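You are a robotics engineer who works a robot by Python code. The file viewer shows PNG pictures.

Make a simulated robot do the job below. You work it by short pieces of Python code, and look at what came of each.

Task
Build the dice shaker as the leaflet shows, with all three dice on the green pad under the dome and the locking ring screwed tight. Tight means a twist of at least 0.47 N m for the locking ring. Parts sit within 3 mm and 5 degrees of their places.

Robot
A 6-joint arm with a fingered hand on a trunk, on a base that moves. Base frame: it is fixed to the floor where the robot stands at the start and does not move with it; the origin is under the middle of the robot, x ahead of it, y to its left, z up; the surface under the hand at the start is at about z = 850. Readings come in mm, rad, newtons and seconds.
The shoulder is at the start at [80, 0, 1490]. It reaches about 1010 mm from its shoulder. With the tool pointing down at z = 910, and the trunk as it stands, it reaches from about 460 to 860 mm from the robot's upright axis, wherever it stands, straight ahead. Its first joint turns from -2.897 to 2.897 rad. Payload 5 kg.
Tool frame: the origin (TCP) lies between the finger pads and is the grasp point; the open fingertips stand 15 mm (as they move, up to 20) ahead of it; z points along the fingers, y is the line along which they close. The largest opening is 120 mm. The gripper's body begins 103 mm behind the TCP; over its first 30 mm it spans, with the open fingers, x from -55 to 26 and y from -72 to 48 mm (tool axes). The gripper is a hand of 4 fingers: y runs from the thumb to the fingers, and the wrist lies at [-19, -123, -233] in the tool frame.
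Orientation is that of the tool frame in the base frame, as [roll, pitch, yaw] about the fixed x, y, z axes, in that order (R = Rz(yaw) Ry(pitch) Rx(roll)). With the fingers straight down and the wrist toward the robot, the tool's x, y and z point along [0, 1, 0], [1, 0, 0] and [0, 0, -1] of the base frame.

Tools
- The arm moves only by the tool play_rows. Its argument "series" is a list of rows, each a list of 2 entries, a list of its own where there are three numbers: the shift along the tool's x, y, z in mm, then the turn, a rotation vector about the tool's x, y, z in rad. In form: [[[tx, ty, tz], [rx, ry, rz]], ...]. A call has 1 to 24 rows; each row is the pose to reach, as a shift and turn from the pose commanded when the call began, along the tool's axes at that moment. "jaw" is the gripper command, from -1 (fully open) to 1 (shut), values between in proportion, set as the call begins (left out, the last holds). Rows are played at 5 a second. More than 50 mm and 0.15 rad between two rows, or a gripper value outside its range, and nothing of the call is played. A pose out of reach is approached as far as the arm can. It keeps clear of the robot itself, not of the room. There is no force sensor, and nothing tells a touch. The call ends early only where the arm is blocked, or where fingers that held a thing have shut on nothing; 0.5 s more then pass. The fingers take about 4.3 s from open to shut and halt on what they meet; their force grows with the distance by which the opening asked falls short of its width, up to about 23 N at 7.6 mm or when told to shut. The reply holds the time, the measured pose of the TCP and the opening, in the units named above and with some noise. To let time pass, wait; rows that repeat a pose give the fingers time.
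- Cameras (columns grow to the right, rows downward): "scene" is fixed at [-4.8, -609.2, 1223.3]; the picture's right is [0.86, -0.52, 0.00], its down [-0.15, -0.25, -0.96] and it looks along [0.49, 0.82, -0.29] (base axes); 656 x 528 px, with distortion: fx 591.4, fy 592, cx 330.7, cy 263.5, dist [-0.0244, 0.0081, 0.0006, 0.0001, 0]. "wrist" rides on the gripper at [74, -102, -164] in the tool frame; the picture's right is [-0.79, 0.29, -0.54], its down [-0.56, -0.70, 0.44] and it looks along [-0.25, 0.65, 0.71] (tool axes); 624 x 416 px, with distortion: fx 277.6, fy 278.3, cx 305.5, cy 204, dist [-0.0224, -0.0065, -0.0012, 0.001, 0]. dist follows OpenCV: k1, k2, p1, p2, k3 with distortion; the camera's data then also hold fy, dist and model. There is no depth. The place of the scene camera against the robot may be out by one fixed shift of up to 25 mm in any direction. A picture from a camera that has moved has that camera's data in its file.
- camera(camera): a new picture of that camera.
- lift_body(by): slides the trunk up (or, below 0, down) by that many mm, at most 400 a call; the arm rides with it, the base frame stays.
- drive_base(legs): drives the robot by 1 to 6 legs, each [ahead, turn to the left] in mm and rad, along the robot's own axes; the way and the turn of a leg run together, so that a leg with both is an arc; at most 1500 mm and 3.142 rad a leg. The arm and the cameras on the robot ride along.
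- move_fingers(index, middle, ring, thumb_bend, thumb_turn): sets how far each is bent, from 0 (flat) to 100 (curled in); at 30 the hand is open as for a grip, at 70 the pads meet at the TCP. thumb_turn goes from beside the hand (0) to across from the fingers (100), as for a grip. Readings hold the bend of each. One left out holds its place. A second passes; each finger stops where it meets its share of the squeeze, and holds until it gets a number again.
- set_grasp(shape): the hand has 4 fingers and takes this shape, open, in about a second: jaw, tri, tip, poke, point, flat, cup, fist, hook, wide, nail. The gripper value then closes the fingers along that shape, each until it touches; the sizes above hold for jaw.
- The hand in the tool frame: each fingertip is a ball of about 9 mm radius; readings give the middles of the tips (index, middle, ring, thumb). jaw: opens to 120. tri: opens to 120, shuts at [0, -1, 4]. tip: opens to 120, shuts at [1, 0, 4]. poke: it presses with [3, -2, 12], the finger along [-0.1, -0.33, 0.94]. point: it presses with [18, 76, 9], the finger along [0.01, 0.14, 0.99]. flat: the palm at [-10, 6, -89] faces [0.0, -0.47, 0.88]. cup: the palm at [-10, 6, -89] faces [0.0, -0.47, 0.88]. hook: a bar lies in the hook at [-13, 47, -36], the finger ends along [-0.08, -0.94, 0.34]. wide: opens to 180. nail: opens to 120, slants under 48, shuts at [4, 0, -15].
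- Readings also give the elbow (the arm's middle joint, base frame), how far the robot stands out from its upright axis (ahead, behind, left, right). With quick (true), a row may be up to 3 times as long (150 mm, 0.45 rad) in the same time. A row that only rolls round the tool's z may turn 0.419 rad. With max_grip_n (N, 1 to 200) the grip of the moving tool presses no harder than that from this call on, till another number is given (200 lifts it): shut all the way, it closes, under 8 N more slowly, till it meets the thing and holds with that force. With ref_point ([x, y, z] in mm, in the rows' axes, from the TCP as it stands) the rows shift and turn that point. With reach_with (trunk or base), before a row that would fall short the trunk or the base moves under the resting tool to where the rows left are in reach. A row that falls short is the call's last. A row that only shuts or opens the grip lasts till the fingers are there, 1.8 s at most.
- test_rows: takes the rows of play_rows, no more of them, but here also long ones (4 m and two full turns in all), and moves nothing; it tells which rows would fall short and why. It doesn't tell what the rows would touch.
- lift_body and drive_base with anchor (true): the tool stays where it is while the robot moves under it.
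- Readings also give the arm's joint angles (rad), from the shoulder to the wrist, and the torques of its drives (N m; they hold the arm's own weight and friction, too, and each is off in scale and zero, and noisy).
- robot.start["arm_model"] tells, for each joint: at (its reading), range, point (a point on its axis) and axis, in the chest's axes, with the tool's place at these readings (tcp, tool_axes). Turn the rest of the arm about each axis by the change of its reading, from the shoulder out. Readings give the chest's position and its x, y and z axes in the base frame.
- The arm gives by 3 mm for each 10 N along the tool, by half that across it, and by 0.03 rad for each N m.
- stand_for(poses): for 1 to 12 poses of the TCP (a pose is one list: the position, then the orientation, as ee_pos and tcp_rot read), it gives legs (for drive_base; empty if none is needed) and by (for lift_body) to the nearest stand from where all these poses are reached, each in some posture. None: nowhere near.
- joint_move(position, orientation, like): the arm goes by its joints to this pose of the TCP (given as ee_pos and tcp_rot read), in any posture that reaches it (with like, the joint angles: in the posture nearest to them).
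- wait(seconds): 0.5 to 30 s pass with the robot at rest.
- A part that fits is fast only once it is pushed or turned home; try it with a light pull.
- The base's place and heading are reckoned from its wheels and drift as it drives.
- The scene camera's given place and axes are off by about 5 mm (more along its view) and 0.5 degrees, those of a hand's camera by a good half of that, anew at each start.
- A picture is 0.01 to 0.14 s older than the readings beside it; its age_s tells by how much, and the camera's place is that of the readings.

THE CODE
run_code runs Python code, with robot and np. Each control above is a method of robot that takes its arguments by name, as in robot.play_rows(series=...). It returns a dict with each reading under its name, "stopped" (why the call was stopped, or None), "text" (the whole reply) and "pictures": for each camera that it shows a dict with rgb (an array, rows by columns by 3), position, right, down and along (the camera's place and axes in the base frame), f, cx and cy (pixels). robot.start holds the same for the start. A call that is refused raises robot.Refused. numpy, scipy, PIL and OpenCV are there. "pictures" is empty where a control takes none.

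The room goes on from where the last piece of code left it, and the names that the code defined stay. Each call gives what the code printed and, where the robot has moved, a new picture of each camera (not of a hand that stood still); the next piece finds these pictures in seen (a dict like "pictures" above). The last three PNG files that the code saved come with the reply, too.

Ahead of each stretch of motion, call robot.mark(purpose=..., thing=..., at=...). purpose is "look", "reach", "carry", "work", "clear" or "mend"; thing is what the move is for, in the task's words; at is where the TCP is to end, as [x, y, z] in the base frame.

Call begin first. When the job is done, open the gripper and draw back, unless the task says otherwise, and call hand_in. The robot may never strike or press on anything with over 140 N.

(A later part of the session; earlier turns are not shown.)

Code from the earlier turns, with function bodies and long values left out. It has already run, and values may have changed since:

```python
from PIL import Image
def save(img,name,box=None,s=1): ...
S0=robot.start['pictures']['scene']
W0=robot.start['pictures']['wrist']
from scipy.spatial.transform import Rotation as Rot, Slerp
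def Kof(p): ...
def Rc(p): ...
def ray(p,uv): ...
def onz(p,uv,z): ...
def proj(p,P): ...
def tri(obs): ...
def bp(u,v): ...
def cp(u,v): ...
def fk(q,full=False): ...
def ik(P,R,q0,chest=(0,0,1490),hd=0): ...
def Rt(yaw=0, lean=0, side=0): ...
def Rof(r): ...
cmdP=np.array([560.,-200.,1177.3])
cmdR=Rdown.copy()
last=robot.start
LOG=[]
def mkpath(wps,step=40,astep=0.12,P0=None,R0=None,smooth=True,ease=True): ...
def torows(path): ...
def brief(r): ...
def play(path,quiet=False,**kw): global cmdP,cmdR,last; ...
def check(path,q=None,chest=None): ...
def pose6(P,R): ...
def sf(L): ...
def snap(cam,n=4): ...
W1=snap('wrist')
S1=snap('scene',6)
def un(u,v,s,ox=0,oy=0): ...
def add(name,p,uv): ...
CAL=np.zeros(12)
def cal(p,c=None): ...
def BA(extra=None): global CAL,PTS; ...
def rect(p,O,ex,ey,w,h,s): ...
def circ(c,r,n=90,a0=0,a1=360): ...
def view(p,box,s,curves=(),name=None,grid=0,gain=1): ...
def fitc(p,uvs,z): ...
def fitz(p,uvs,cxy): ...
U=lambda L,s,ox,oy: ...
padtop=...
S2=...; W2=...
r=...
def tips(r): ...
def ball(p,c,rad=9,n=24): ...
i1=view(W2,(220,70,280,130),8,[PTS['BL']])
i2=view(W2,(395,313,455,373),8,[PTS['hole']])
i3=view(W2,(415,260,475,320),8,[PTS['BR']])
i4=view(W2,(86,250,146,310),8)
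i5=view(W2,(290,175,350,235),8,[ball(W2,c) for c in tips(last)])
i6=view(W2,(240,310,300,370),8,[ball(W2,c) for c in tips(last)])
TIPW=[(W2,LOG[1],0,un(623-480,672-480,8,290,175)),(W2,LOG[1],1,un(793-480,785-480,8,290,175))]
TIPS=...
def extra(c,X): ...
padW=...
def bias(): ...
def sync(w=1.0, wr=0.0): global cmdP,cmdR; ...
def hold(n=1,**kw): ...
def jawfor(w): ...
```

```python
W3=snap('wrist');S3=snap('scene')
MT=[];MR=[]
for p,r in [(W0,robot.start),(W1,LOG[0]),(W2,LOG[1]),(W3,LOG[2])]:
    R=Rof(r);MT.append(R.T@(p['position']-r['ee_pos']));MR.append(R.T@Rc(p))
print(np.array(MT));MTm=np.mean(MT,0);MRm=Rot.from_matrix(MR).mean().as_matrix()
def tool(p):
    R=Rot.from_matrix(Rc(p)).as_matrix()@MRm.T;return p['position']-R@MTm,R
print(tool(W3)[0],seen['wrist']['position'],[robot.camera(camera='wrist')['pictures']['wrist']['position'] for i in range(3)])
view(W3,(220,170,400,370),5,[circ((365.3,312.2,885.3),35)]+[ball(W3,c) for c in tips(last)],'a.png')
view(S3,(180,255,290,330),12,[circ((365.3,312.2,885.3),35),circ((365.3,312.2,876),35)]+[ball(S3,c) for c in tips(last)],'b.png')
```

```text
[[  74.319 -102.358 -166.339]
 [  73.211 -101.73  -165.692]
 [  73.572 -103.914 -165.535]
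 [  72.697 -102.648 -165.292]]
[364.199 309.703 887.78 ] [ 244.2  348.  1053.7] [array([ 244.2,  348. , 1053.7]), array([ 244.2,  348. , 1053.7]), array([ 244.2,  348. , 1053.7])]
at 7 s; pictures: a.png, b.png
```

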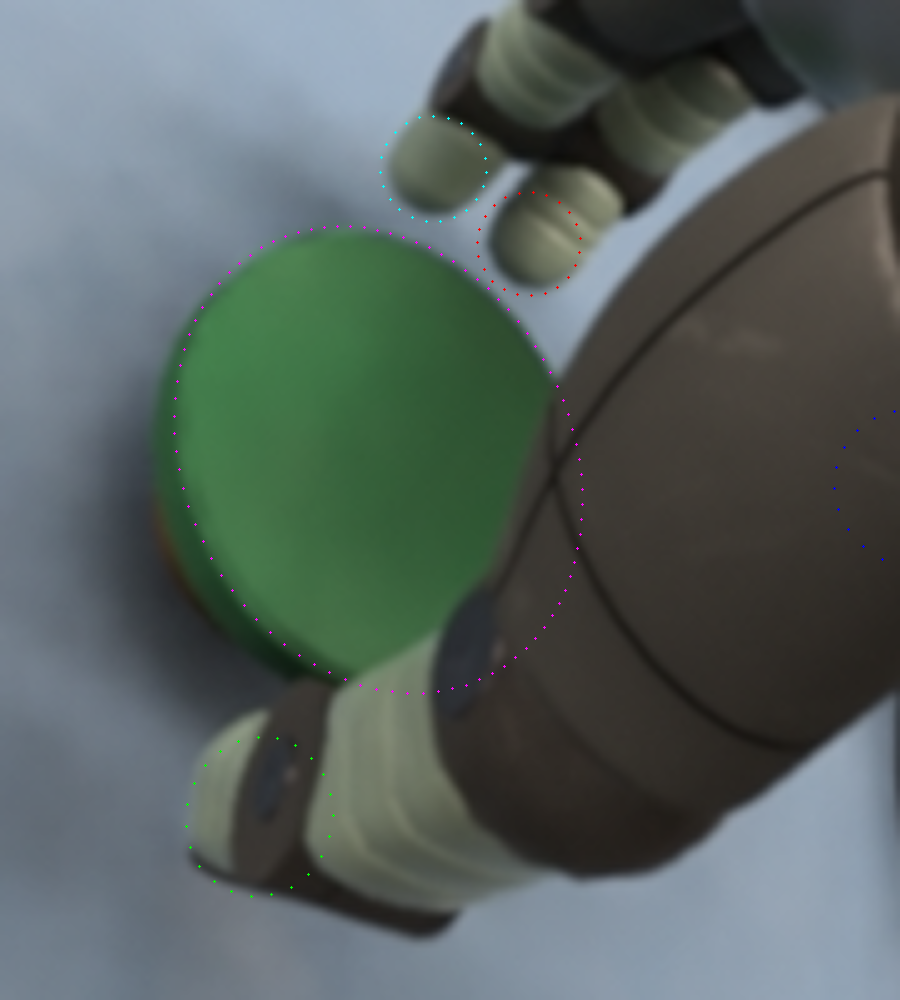

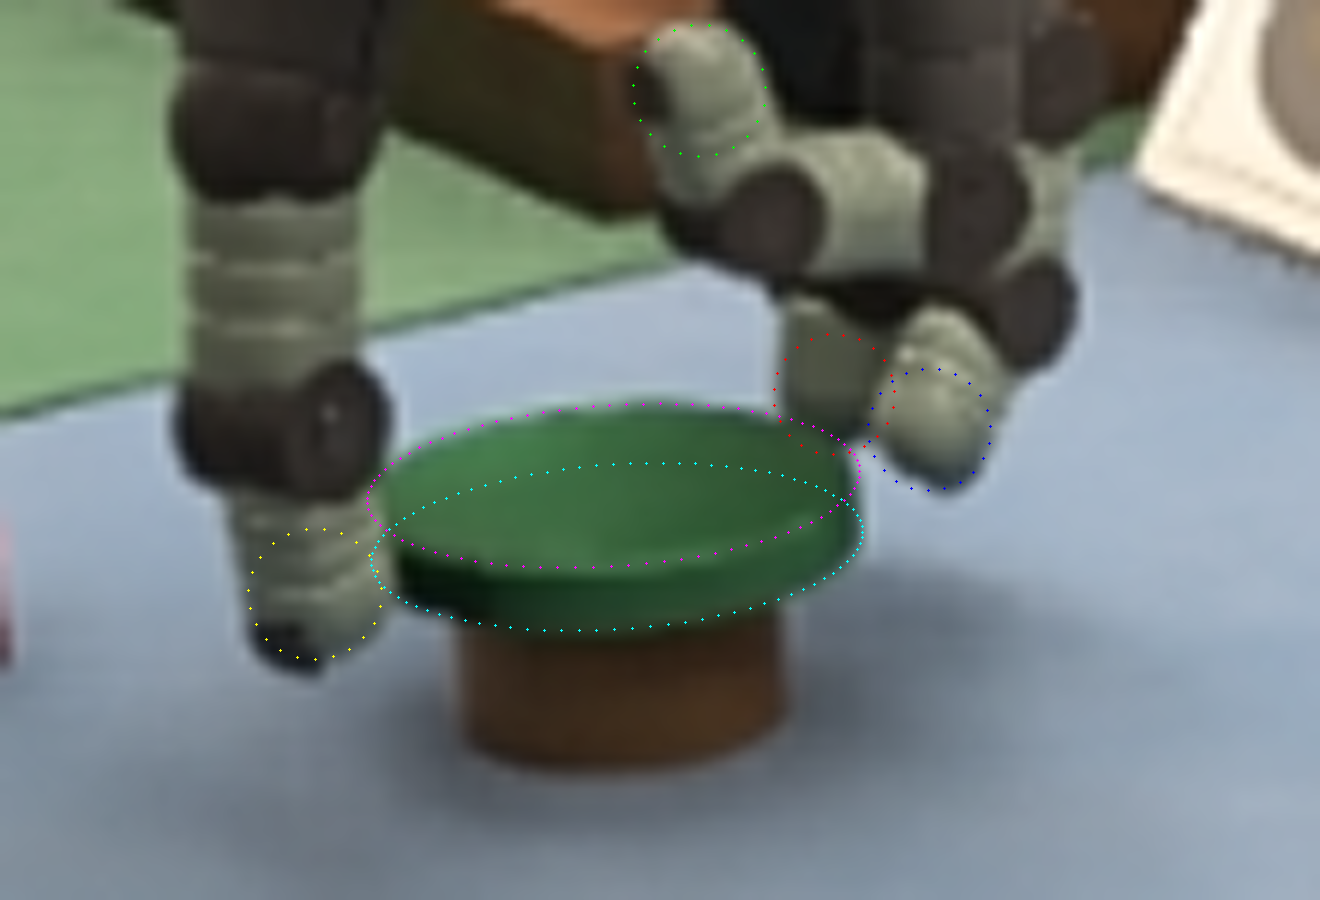

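```python
cmdP=cmdP-np.array([1.0,2.2,-2.1])
play([(np.array([365.3,312.2,885.2]),Rt(18))],quiet=True)
hold(1,jaw=1,max_grip_n=12)
W4=snap('wrist');S4=snap('scene');print(tool(W4)[0])
view(W4,(220,170,400,370),5,[circ((365.3,312.2,885.3),35)]+[ball(W4,c) for c in tips(last)],'a.png')
view(S4,(180,255,290,330),12,[circ((365.3,312.2,885.3),35),circ((365.3,312.2,876),35)]+[ball(S4,c) for c in tips(last)],'b.png')
```

```text
t 9.3 stop None pos [364.4, 312.5, 886.5] cmd [365.3 312.2 885.2] drot [ 0.001  0.002 -0.001] w 62.1 bend [50.0, 50.0, 99.0, 49.0, 100.0]
  q [-0.974, -0.169, 0.0, 1.958, -0.396, -1.274, 0.679] tq [-0.06, 10.86, -0.57, 8.98, -0.84, 0.98, 0.05] chest [0.8, 1.0, 1489.9]
  tips [[11.0, 38.4, 4.2], [-11.5, 39.5, 3.9], [-32.3, -8.4, -72.2], [0.1, -43.1, 2.9]]
[365.907 312.703 884.978]
at 9 s; pictures: scene, wrist, a.png, b.png
```

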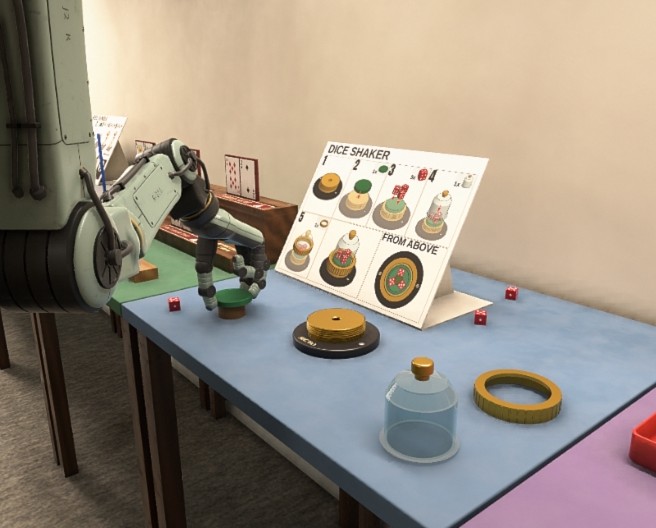

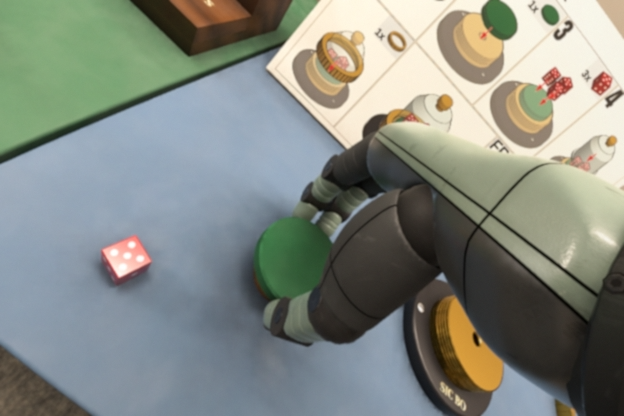

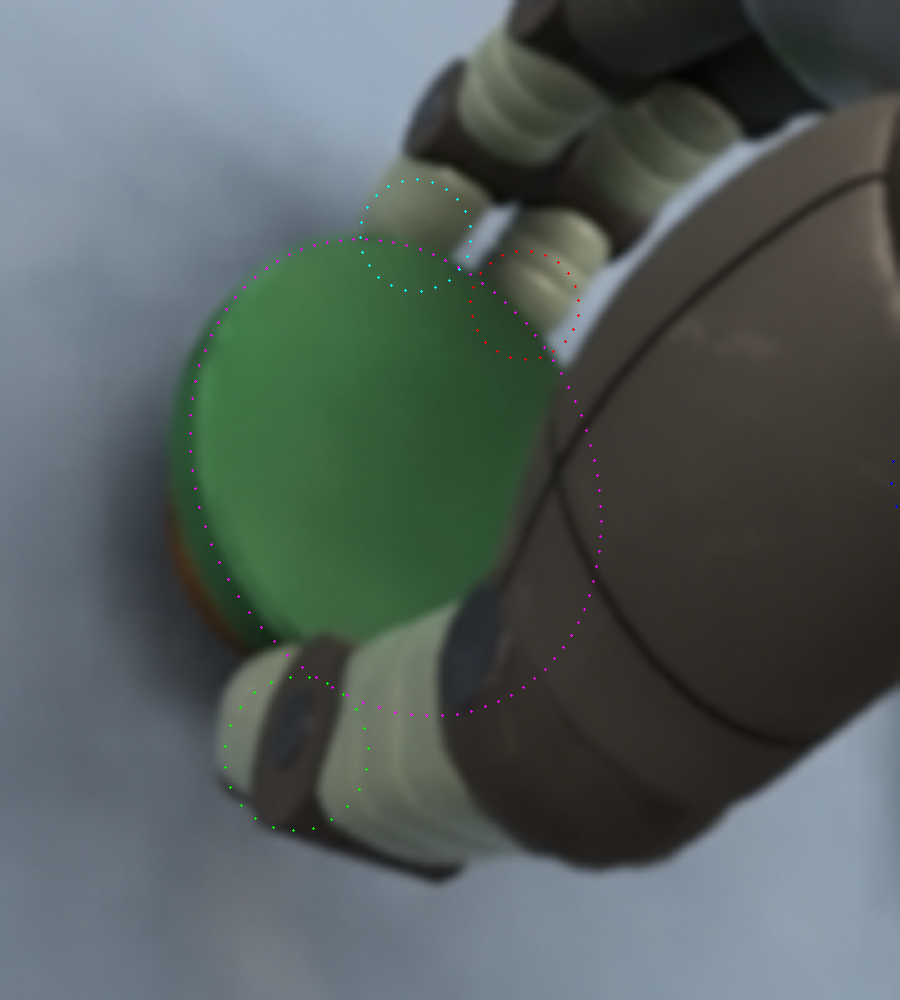

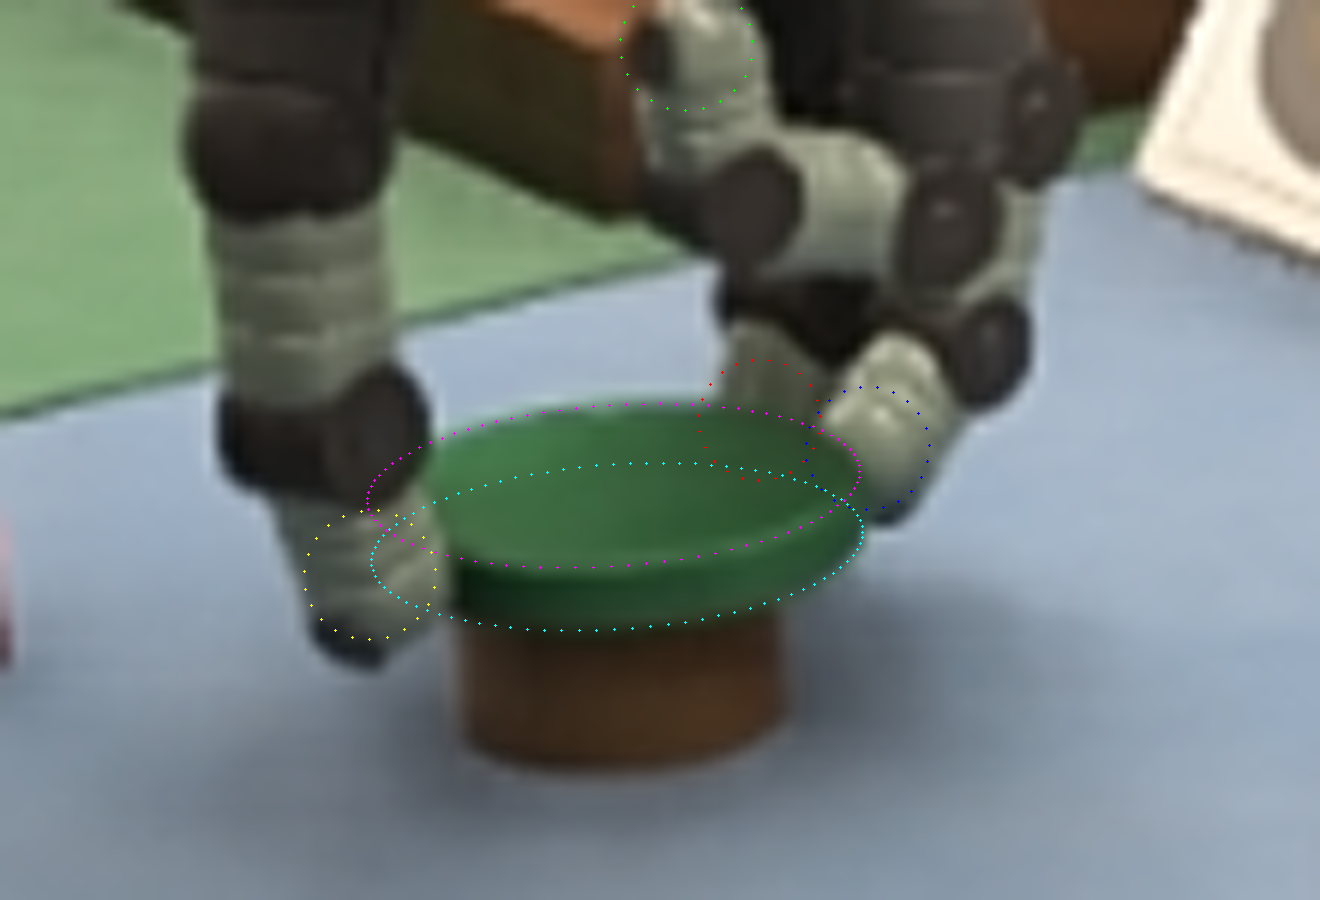

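```python
H=PTS['hole'].copy()
robot.mark(purpose='carry',thing='green pad',at=[H[0],H[1],896])
p=mkpath([((365.3,312.2,920),Rt(18),12),((378,290,942),Rt(18),25),((450,143,944),Rt(18),45),((H[0],H[1],935),Rt(18),20)])
play(p)
W5=snap('wrist');S5=snap('scene');print(tool(W5)[0])
c=np.array([H[0],H[1],935.])
view(W5,(220,170,400,370),5,[circ(c,35),circ(H,45)],'a.png')
view(S5,(280,265,390,345),12,[circ(c,35),circ(c-[0,0,10],35),circ(H,45),[c-[0,0,30]]],'b.png')
```

```text
t 12.0 stop None pos [461.8, 122.5, 937.6] cmd [460.937 122.831 935.   ] drot [-0.001  0.002  0.003] w 62.1 bend [50.0, 50.0, 100.0, 50.0, 100.0]
  q [-0.243, -0.223, 0.0, 2.159, 0.045, -1.293, -0.072] tq [-0.34, 9.8, -0.23, 9.22, 0.07, 1.22, 0.12] chest [0.6, 0.7, 1490.0]
  tips [[11.5, 38.9, 4.3], [-10.5, 41.1, 5.4], [-33.3, -6.2, -78.4], [0.1, -43.1, 2.9]]
[461.584 124.096 935.998]
at 12 s; pictures: scene, wrist, a.png, b.png
```

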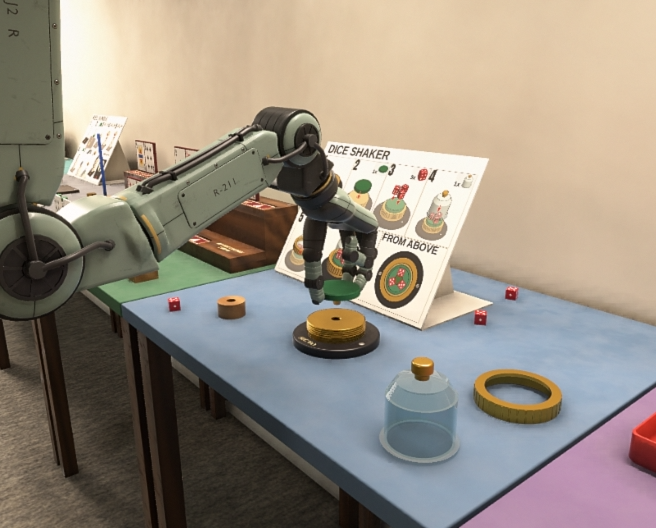

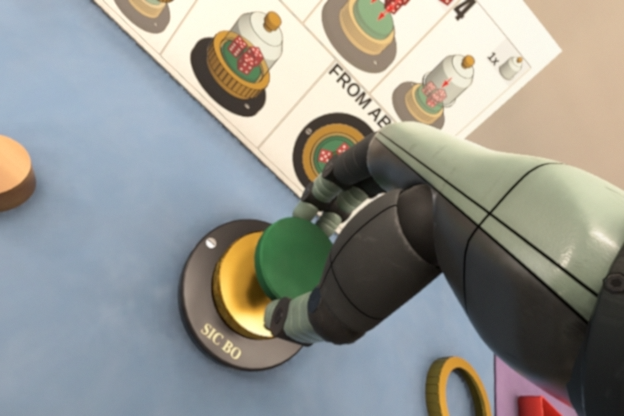

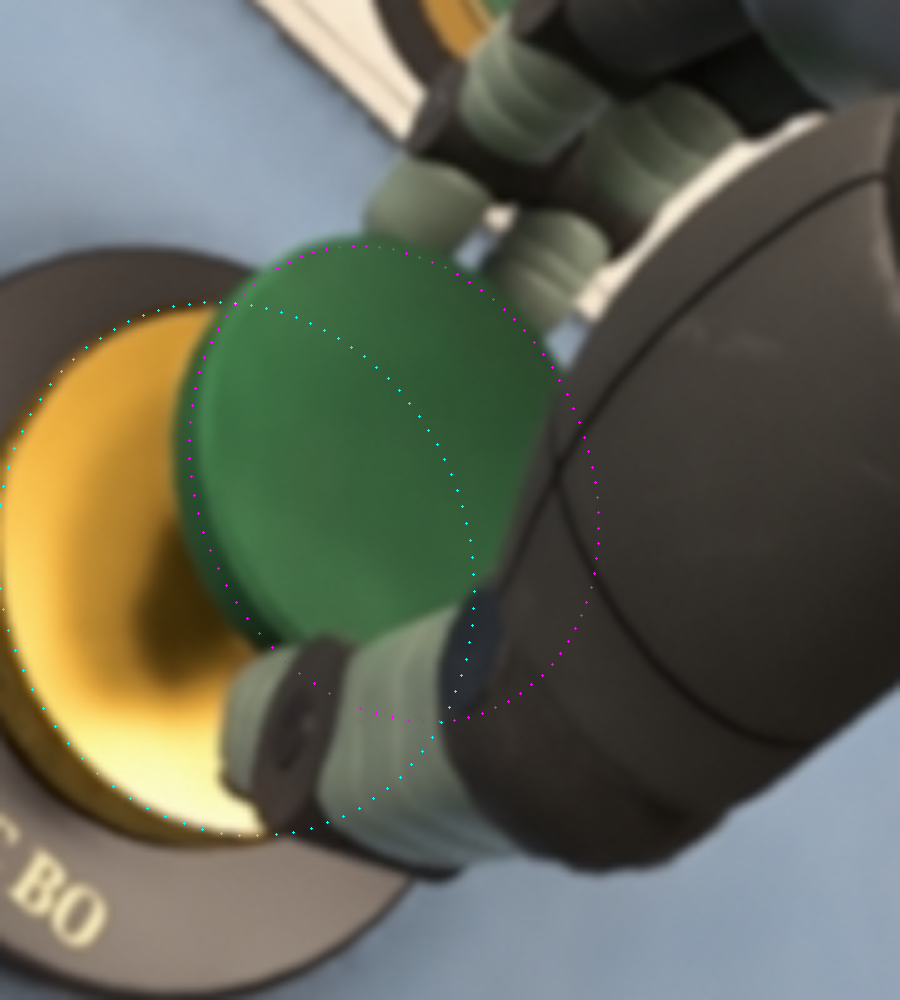

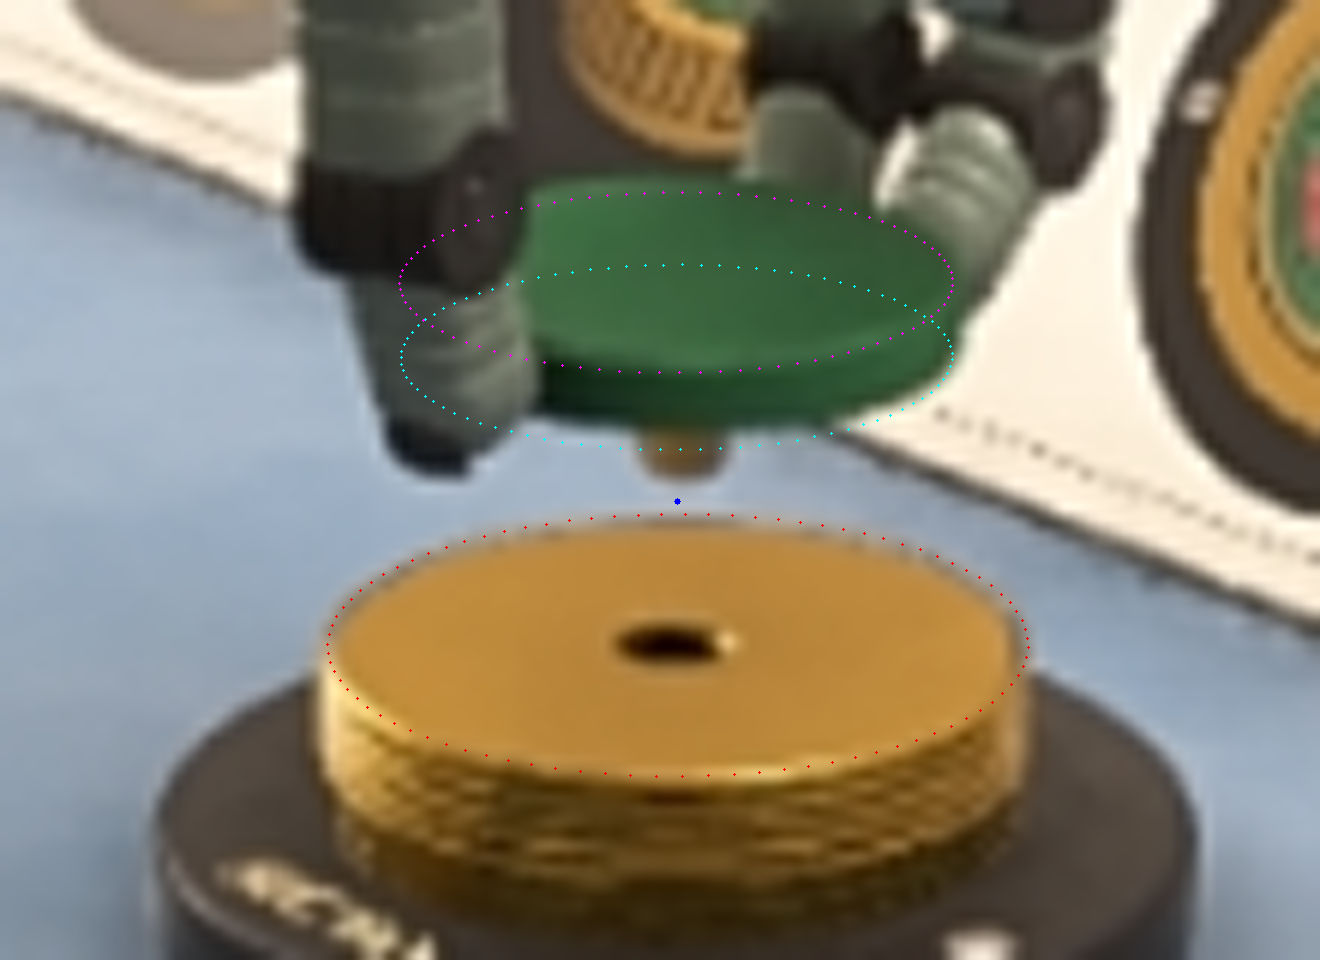

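```python
p=mkpath([((H[0]-0.5,H[1]+0.2,915),Rt(18),10),((H[0]-0.5,H[1]+0.2,899.5),Rt(18),5)])
play(p)
W6=snap('wrist');S6=snap('scene');print(tool(W6)[0])
c=np.array([H[0],H[1],901.])
view(W6,(200,170,400,370),5,[circ(c,35),circ(H,45)],'a.png')
view(S6,(280,275,390,355),12,[circ(c,35),circ(c-[0,0,10],35),circ(H,45)],'b.png')
```

```text
t 13.7 stop None pos [460.6, 122.5, 900.7] cmd [460.437 123.031 899.5  ] drot [-0.002 -0.    -0.001] w 62.0 bend [51.0, 50.0, 100.0, 50.0, 100.0]
  q [-0.243, -0.244, 0.0, 2.07, 0.045, -1.183, -0.077] tq [-0.3, 8.91, -0.04, 8.98, -0.07, 1.34, 0.1] chest [0.3, 0.7, 1490.0]
  tips [[11.1, 37.6, 5.3], [-11.7, 39.4, 4.8], [-33.3, -6.2, -78.4], [1.8, -43.8, 3.3]]
[460.691 123.598 899.99 ]
at 14 s; pictures: scene, wrist, a.png, b.png
```

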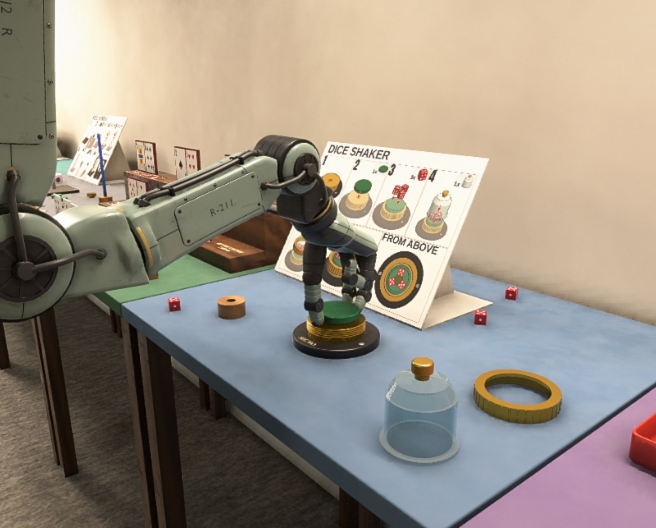

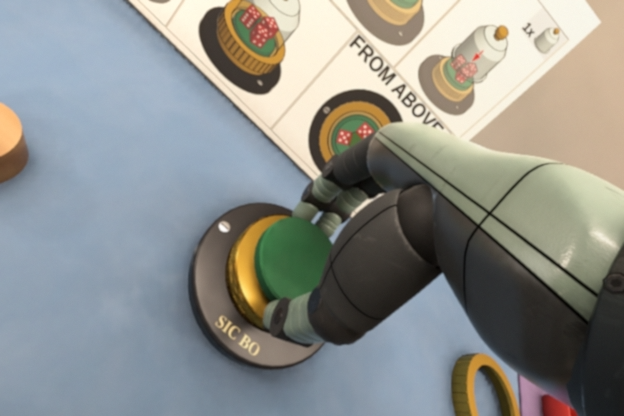

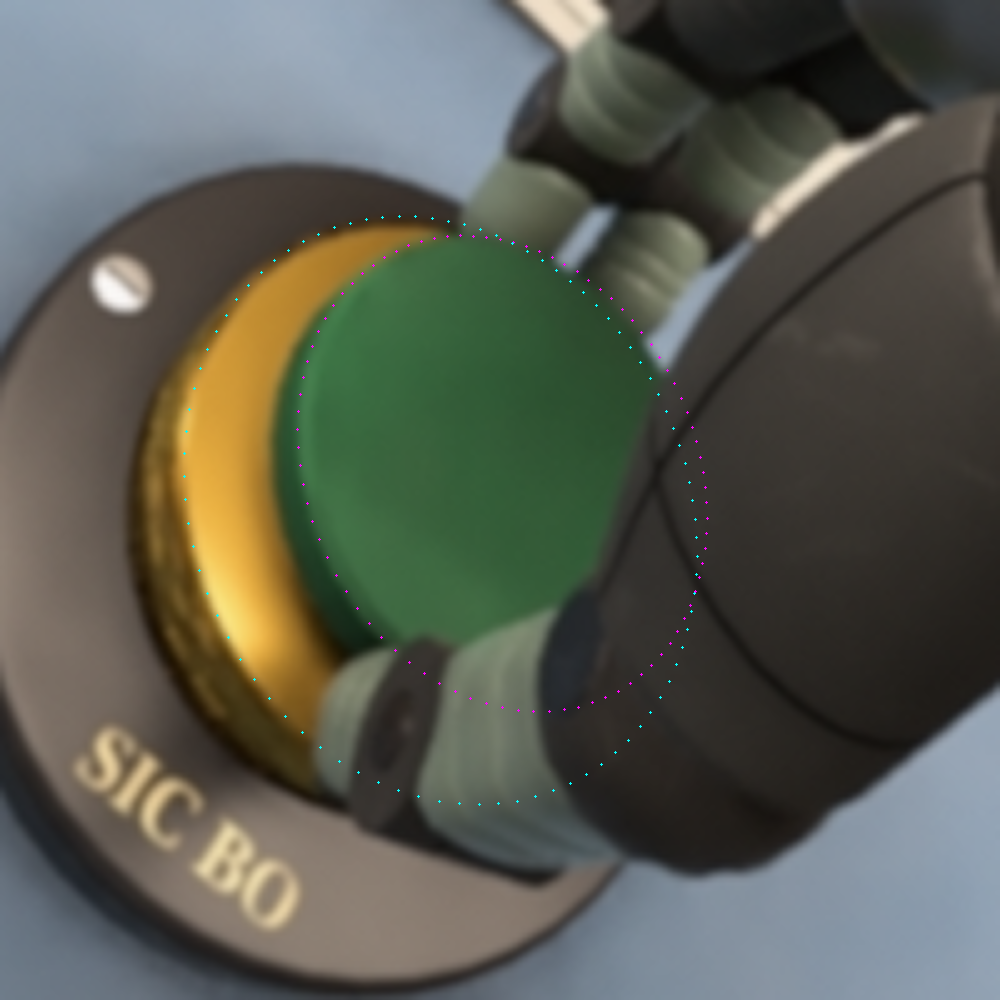

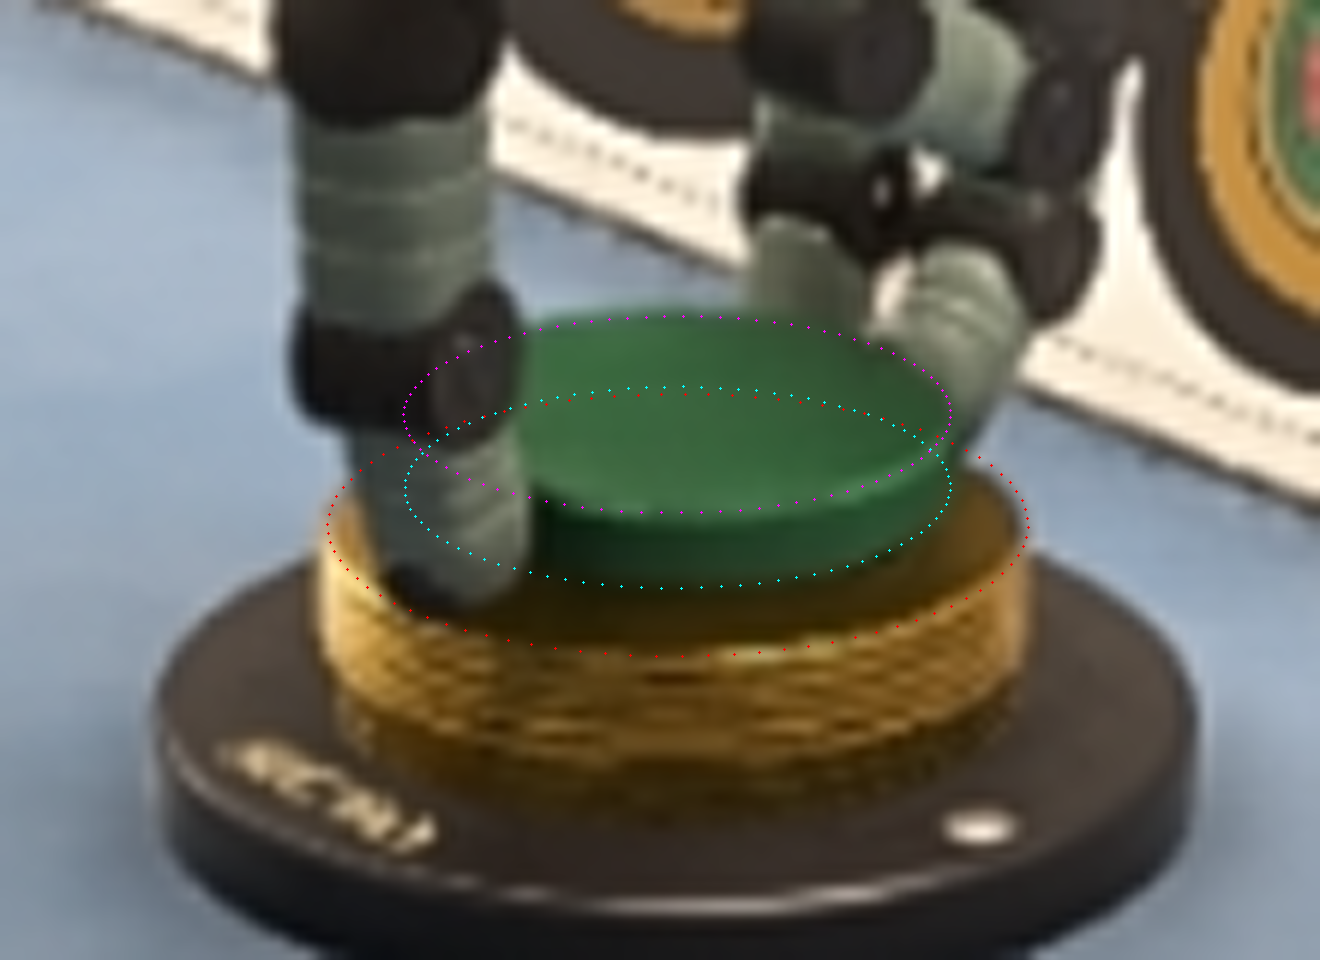

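```python
robot.mark(purpose='clear',thing='green pad',at=[H[0],H[1],925])
hold(1,jaw=jawfor(84))
W7=snap('wrist');S7=snap('scene');print(tool(W7)[0])
c=np.array([H[0],H[1],896.])
view(W7,(200,170,400,370),5,[circ(c,35),circ(H,45)],'a.png')
view(S7,(280,275,390,355),12,[circ(c,35),circ(c-[0,0,10],35),circ(H,45)],'b.png')
```

```text
t 15.3 stop None pos [460.8, 122.5, 900.5] cmd [460.437 123.031 899.5  ] drot [-0.002  0.001 -0.001] w 84.2 bend [42.0, 42.0, 95.0, 42.0, 99.0]
  q [-0.243, -0.244, 0.0, 2.07, 0.045, -1.183, -0.077] tq [0.08, 9.18, -0.42, 8.83, 0.13, 1.15, 0.1] chest [0.7, 0.8, 1490.0]
  tips [[11.5, 51.8, 4.9], [-11.2, 52.2, 4.9], [-33.2, -8.3, -66.2], [-0.1, -53.2, 4.1]]
[460.812 123.555 899.843]
at 15 s; pictures: scene, wrist, a.png, b.png
```

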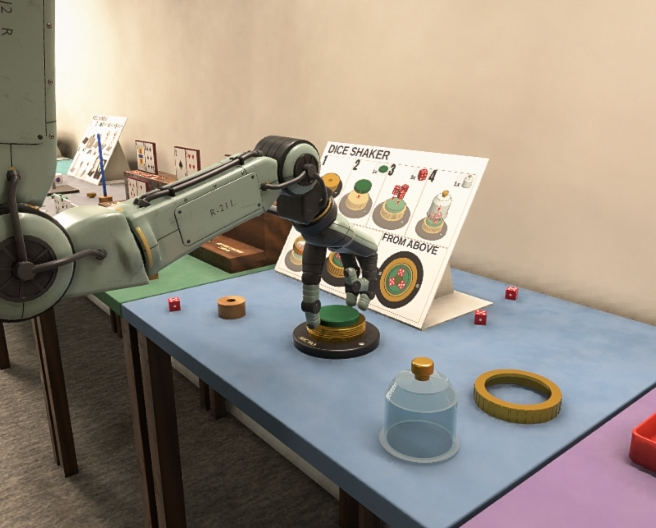

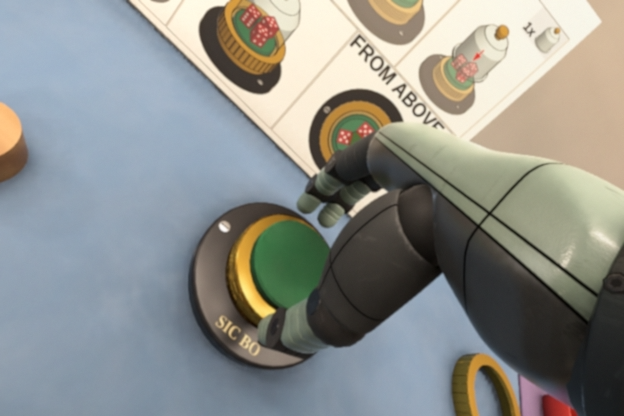

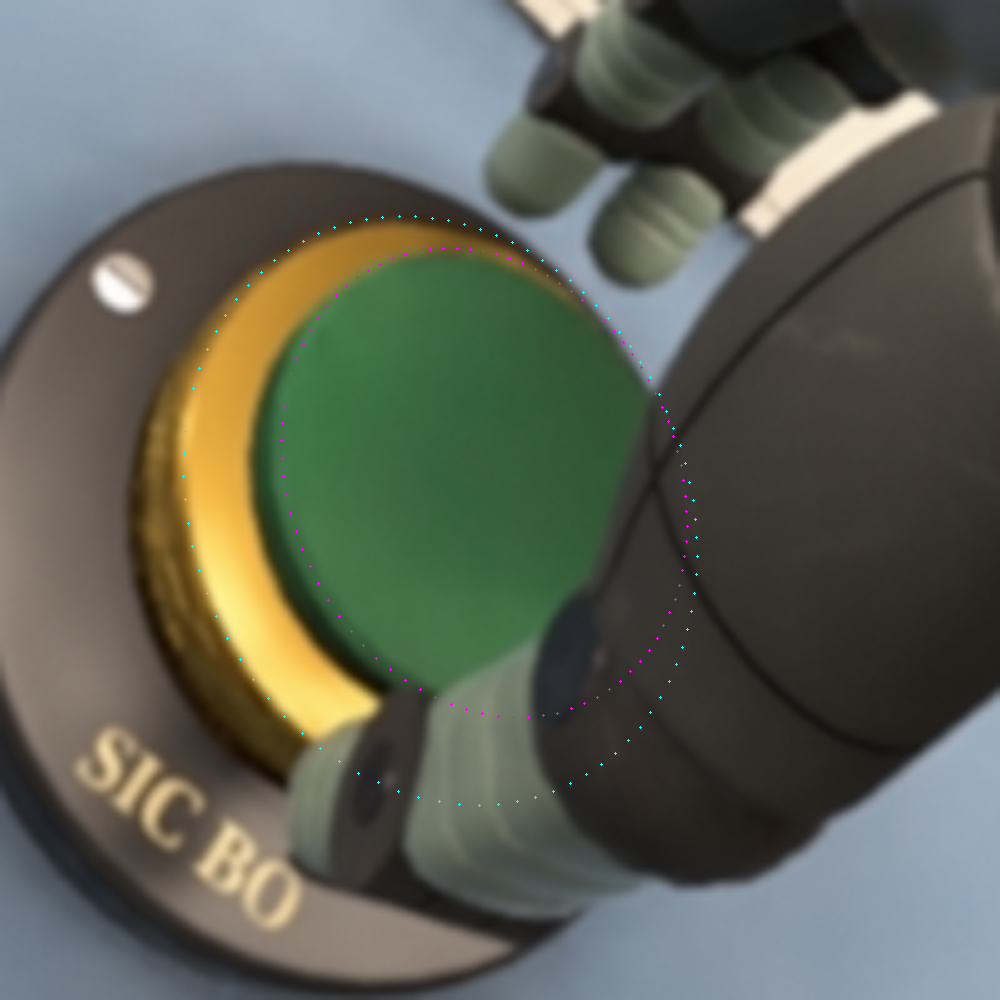

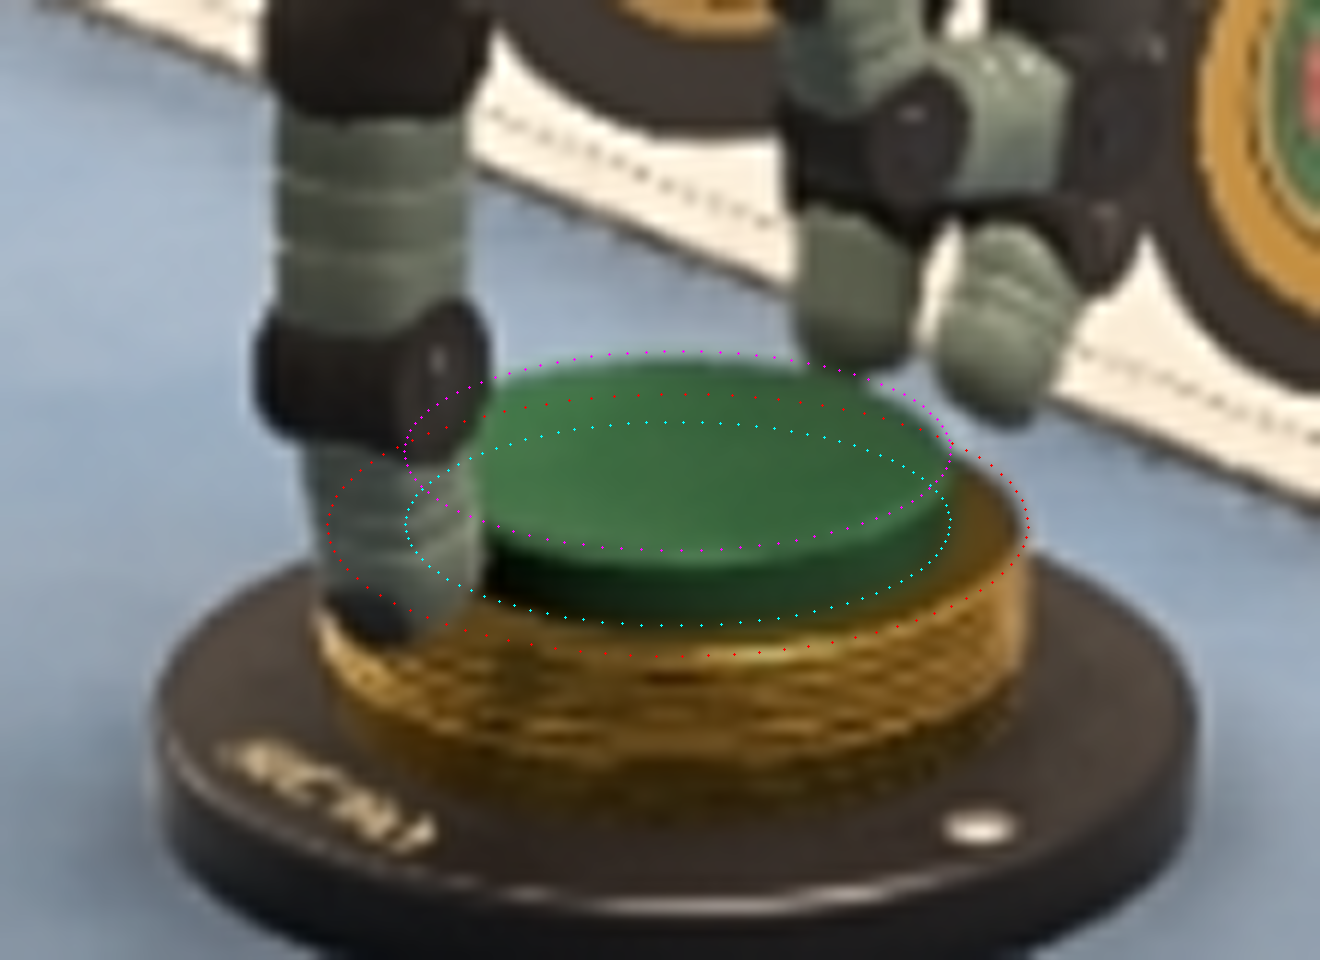

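```python
dA=np.array([287.6,389.7])
p=mkpath([((H[0]-2,H[1]+4,920),Rt(18),20),((H[0]-14,H[1]+22,940),Rt(16),30)])
p2=mkpath([((dA[0]+12,dA[1]-18,935),Rt(-8.6),36),((dA[0],dA[1],900),Rt(-8.6),18)],P0=p[-1][0],R0=p[-1][1])
t=robot.test_rows(series=torows(p+p2+[(np.array([*dA,866.]),Rt(-8.6))]))['text'];print(t)
if 'would fall short' not in t:
    play(p,quiet=True)
    robot.mark(purpose='reach',thing='die',at=[*dA,867])
    r=robot.set_grasp(shape='tip');print(r['fingertips'])
    play(p2,jaw=jawfor(42))
    W8=snap('wrist');S8=snap('scene');print(tool(W8)[0])
    def cube(c,yaw,ztop,s=19,n=6,all=False):
        R=Rot.from_euler('z',yaw,degrees=True).as_matrix();k=np.array([[1,1,0],[-1,1,0],[-1,-1,0],[1,-1,0],[1,1,0]])*s/2
        P=np.concatenate([np.linspace(k[i],k[i+1],n,endpoint=False) for i in range(4)])@R.T+[c[0],c[1],ztop]
        return np.r_[P,P-[0,0,s]] if all else P
    view(W8,(220,200,370,350),7,[cube(dA,-8.6,869),cube(dA,-8.6,850)]+[ball(W8,c) for c in tips(last)],'a.png')
    view(S8,(120,210,260,330),9,[cube(dA,-8.6,869),cube(dA,-8.6,850)],'b.png')
    view(S8,(280,275,390,355),12,[circ(H+[0,0,9],35),circ(H,35),circ(H,45)],'c.png')
```

```text
every row is in reach
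fingertips at the last pose, as now bent (base frame): [[339.0, 393.0, 862.0], [337.0, 371.0, 862.0], [275.0, 358.0, 933.0], [235.0, 397.0, 863.0]]
[[1.0, 67.7, 2.2], [-11.6, -3.8, -53.3], [-33.2, -8.3, -66.2], [0.1, -69.3, 2.9]]
t 20.2 stop None pos [288.7, 387.2, 898.9] cmd [287.6 389.7 900. ] drot [-0.002 -0.003  0.001] w 42.1 bend [55.0, 93.0, 95.0, 56.0, 100.0]
  q [-1.361, 0.045, 0.0, 1.778, -0.658, -1.737, 1.368] tq [0.5, 16.34, -0.17, 8.12, -1.34, 0.42, 0.1] chest [0.7, 1.1, 1490.0]
  tips [[-0.5, 29.6, 5.3], [-12.1, -4.1, -53.7], [-33.5, -8.2, -64.9], [0.1, -31.7, 2.6]]
[288.91  386.587 897.74 ]
at 20 s; pictures: scene, wrist, a.png, b.png, c.png
```

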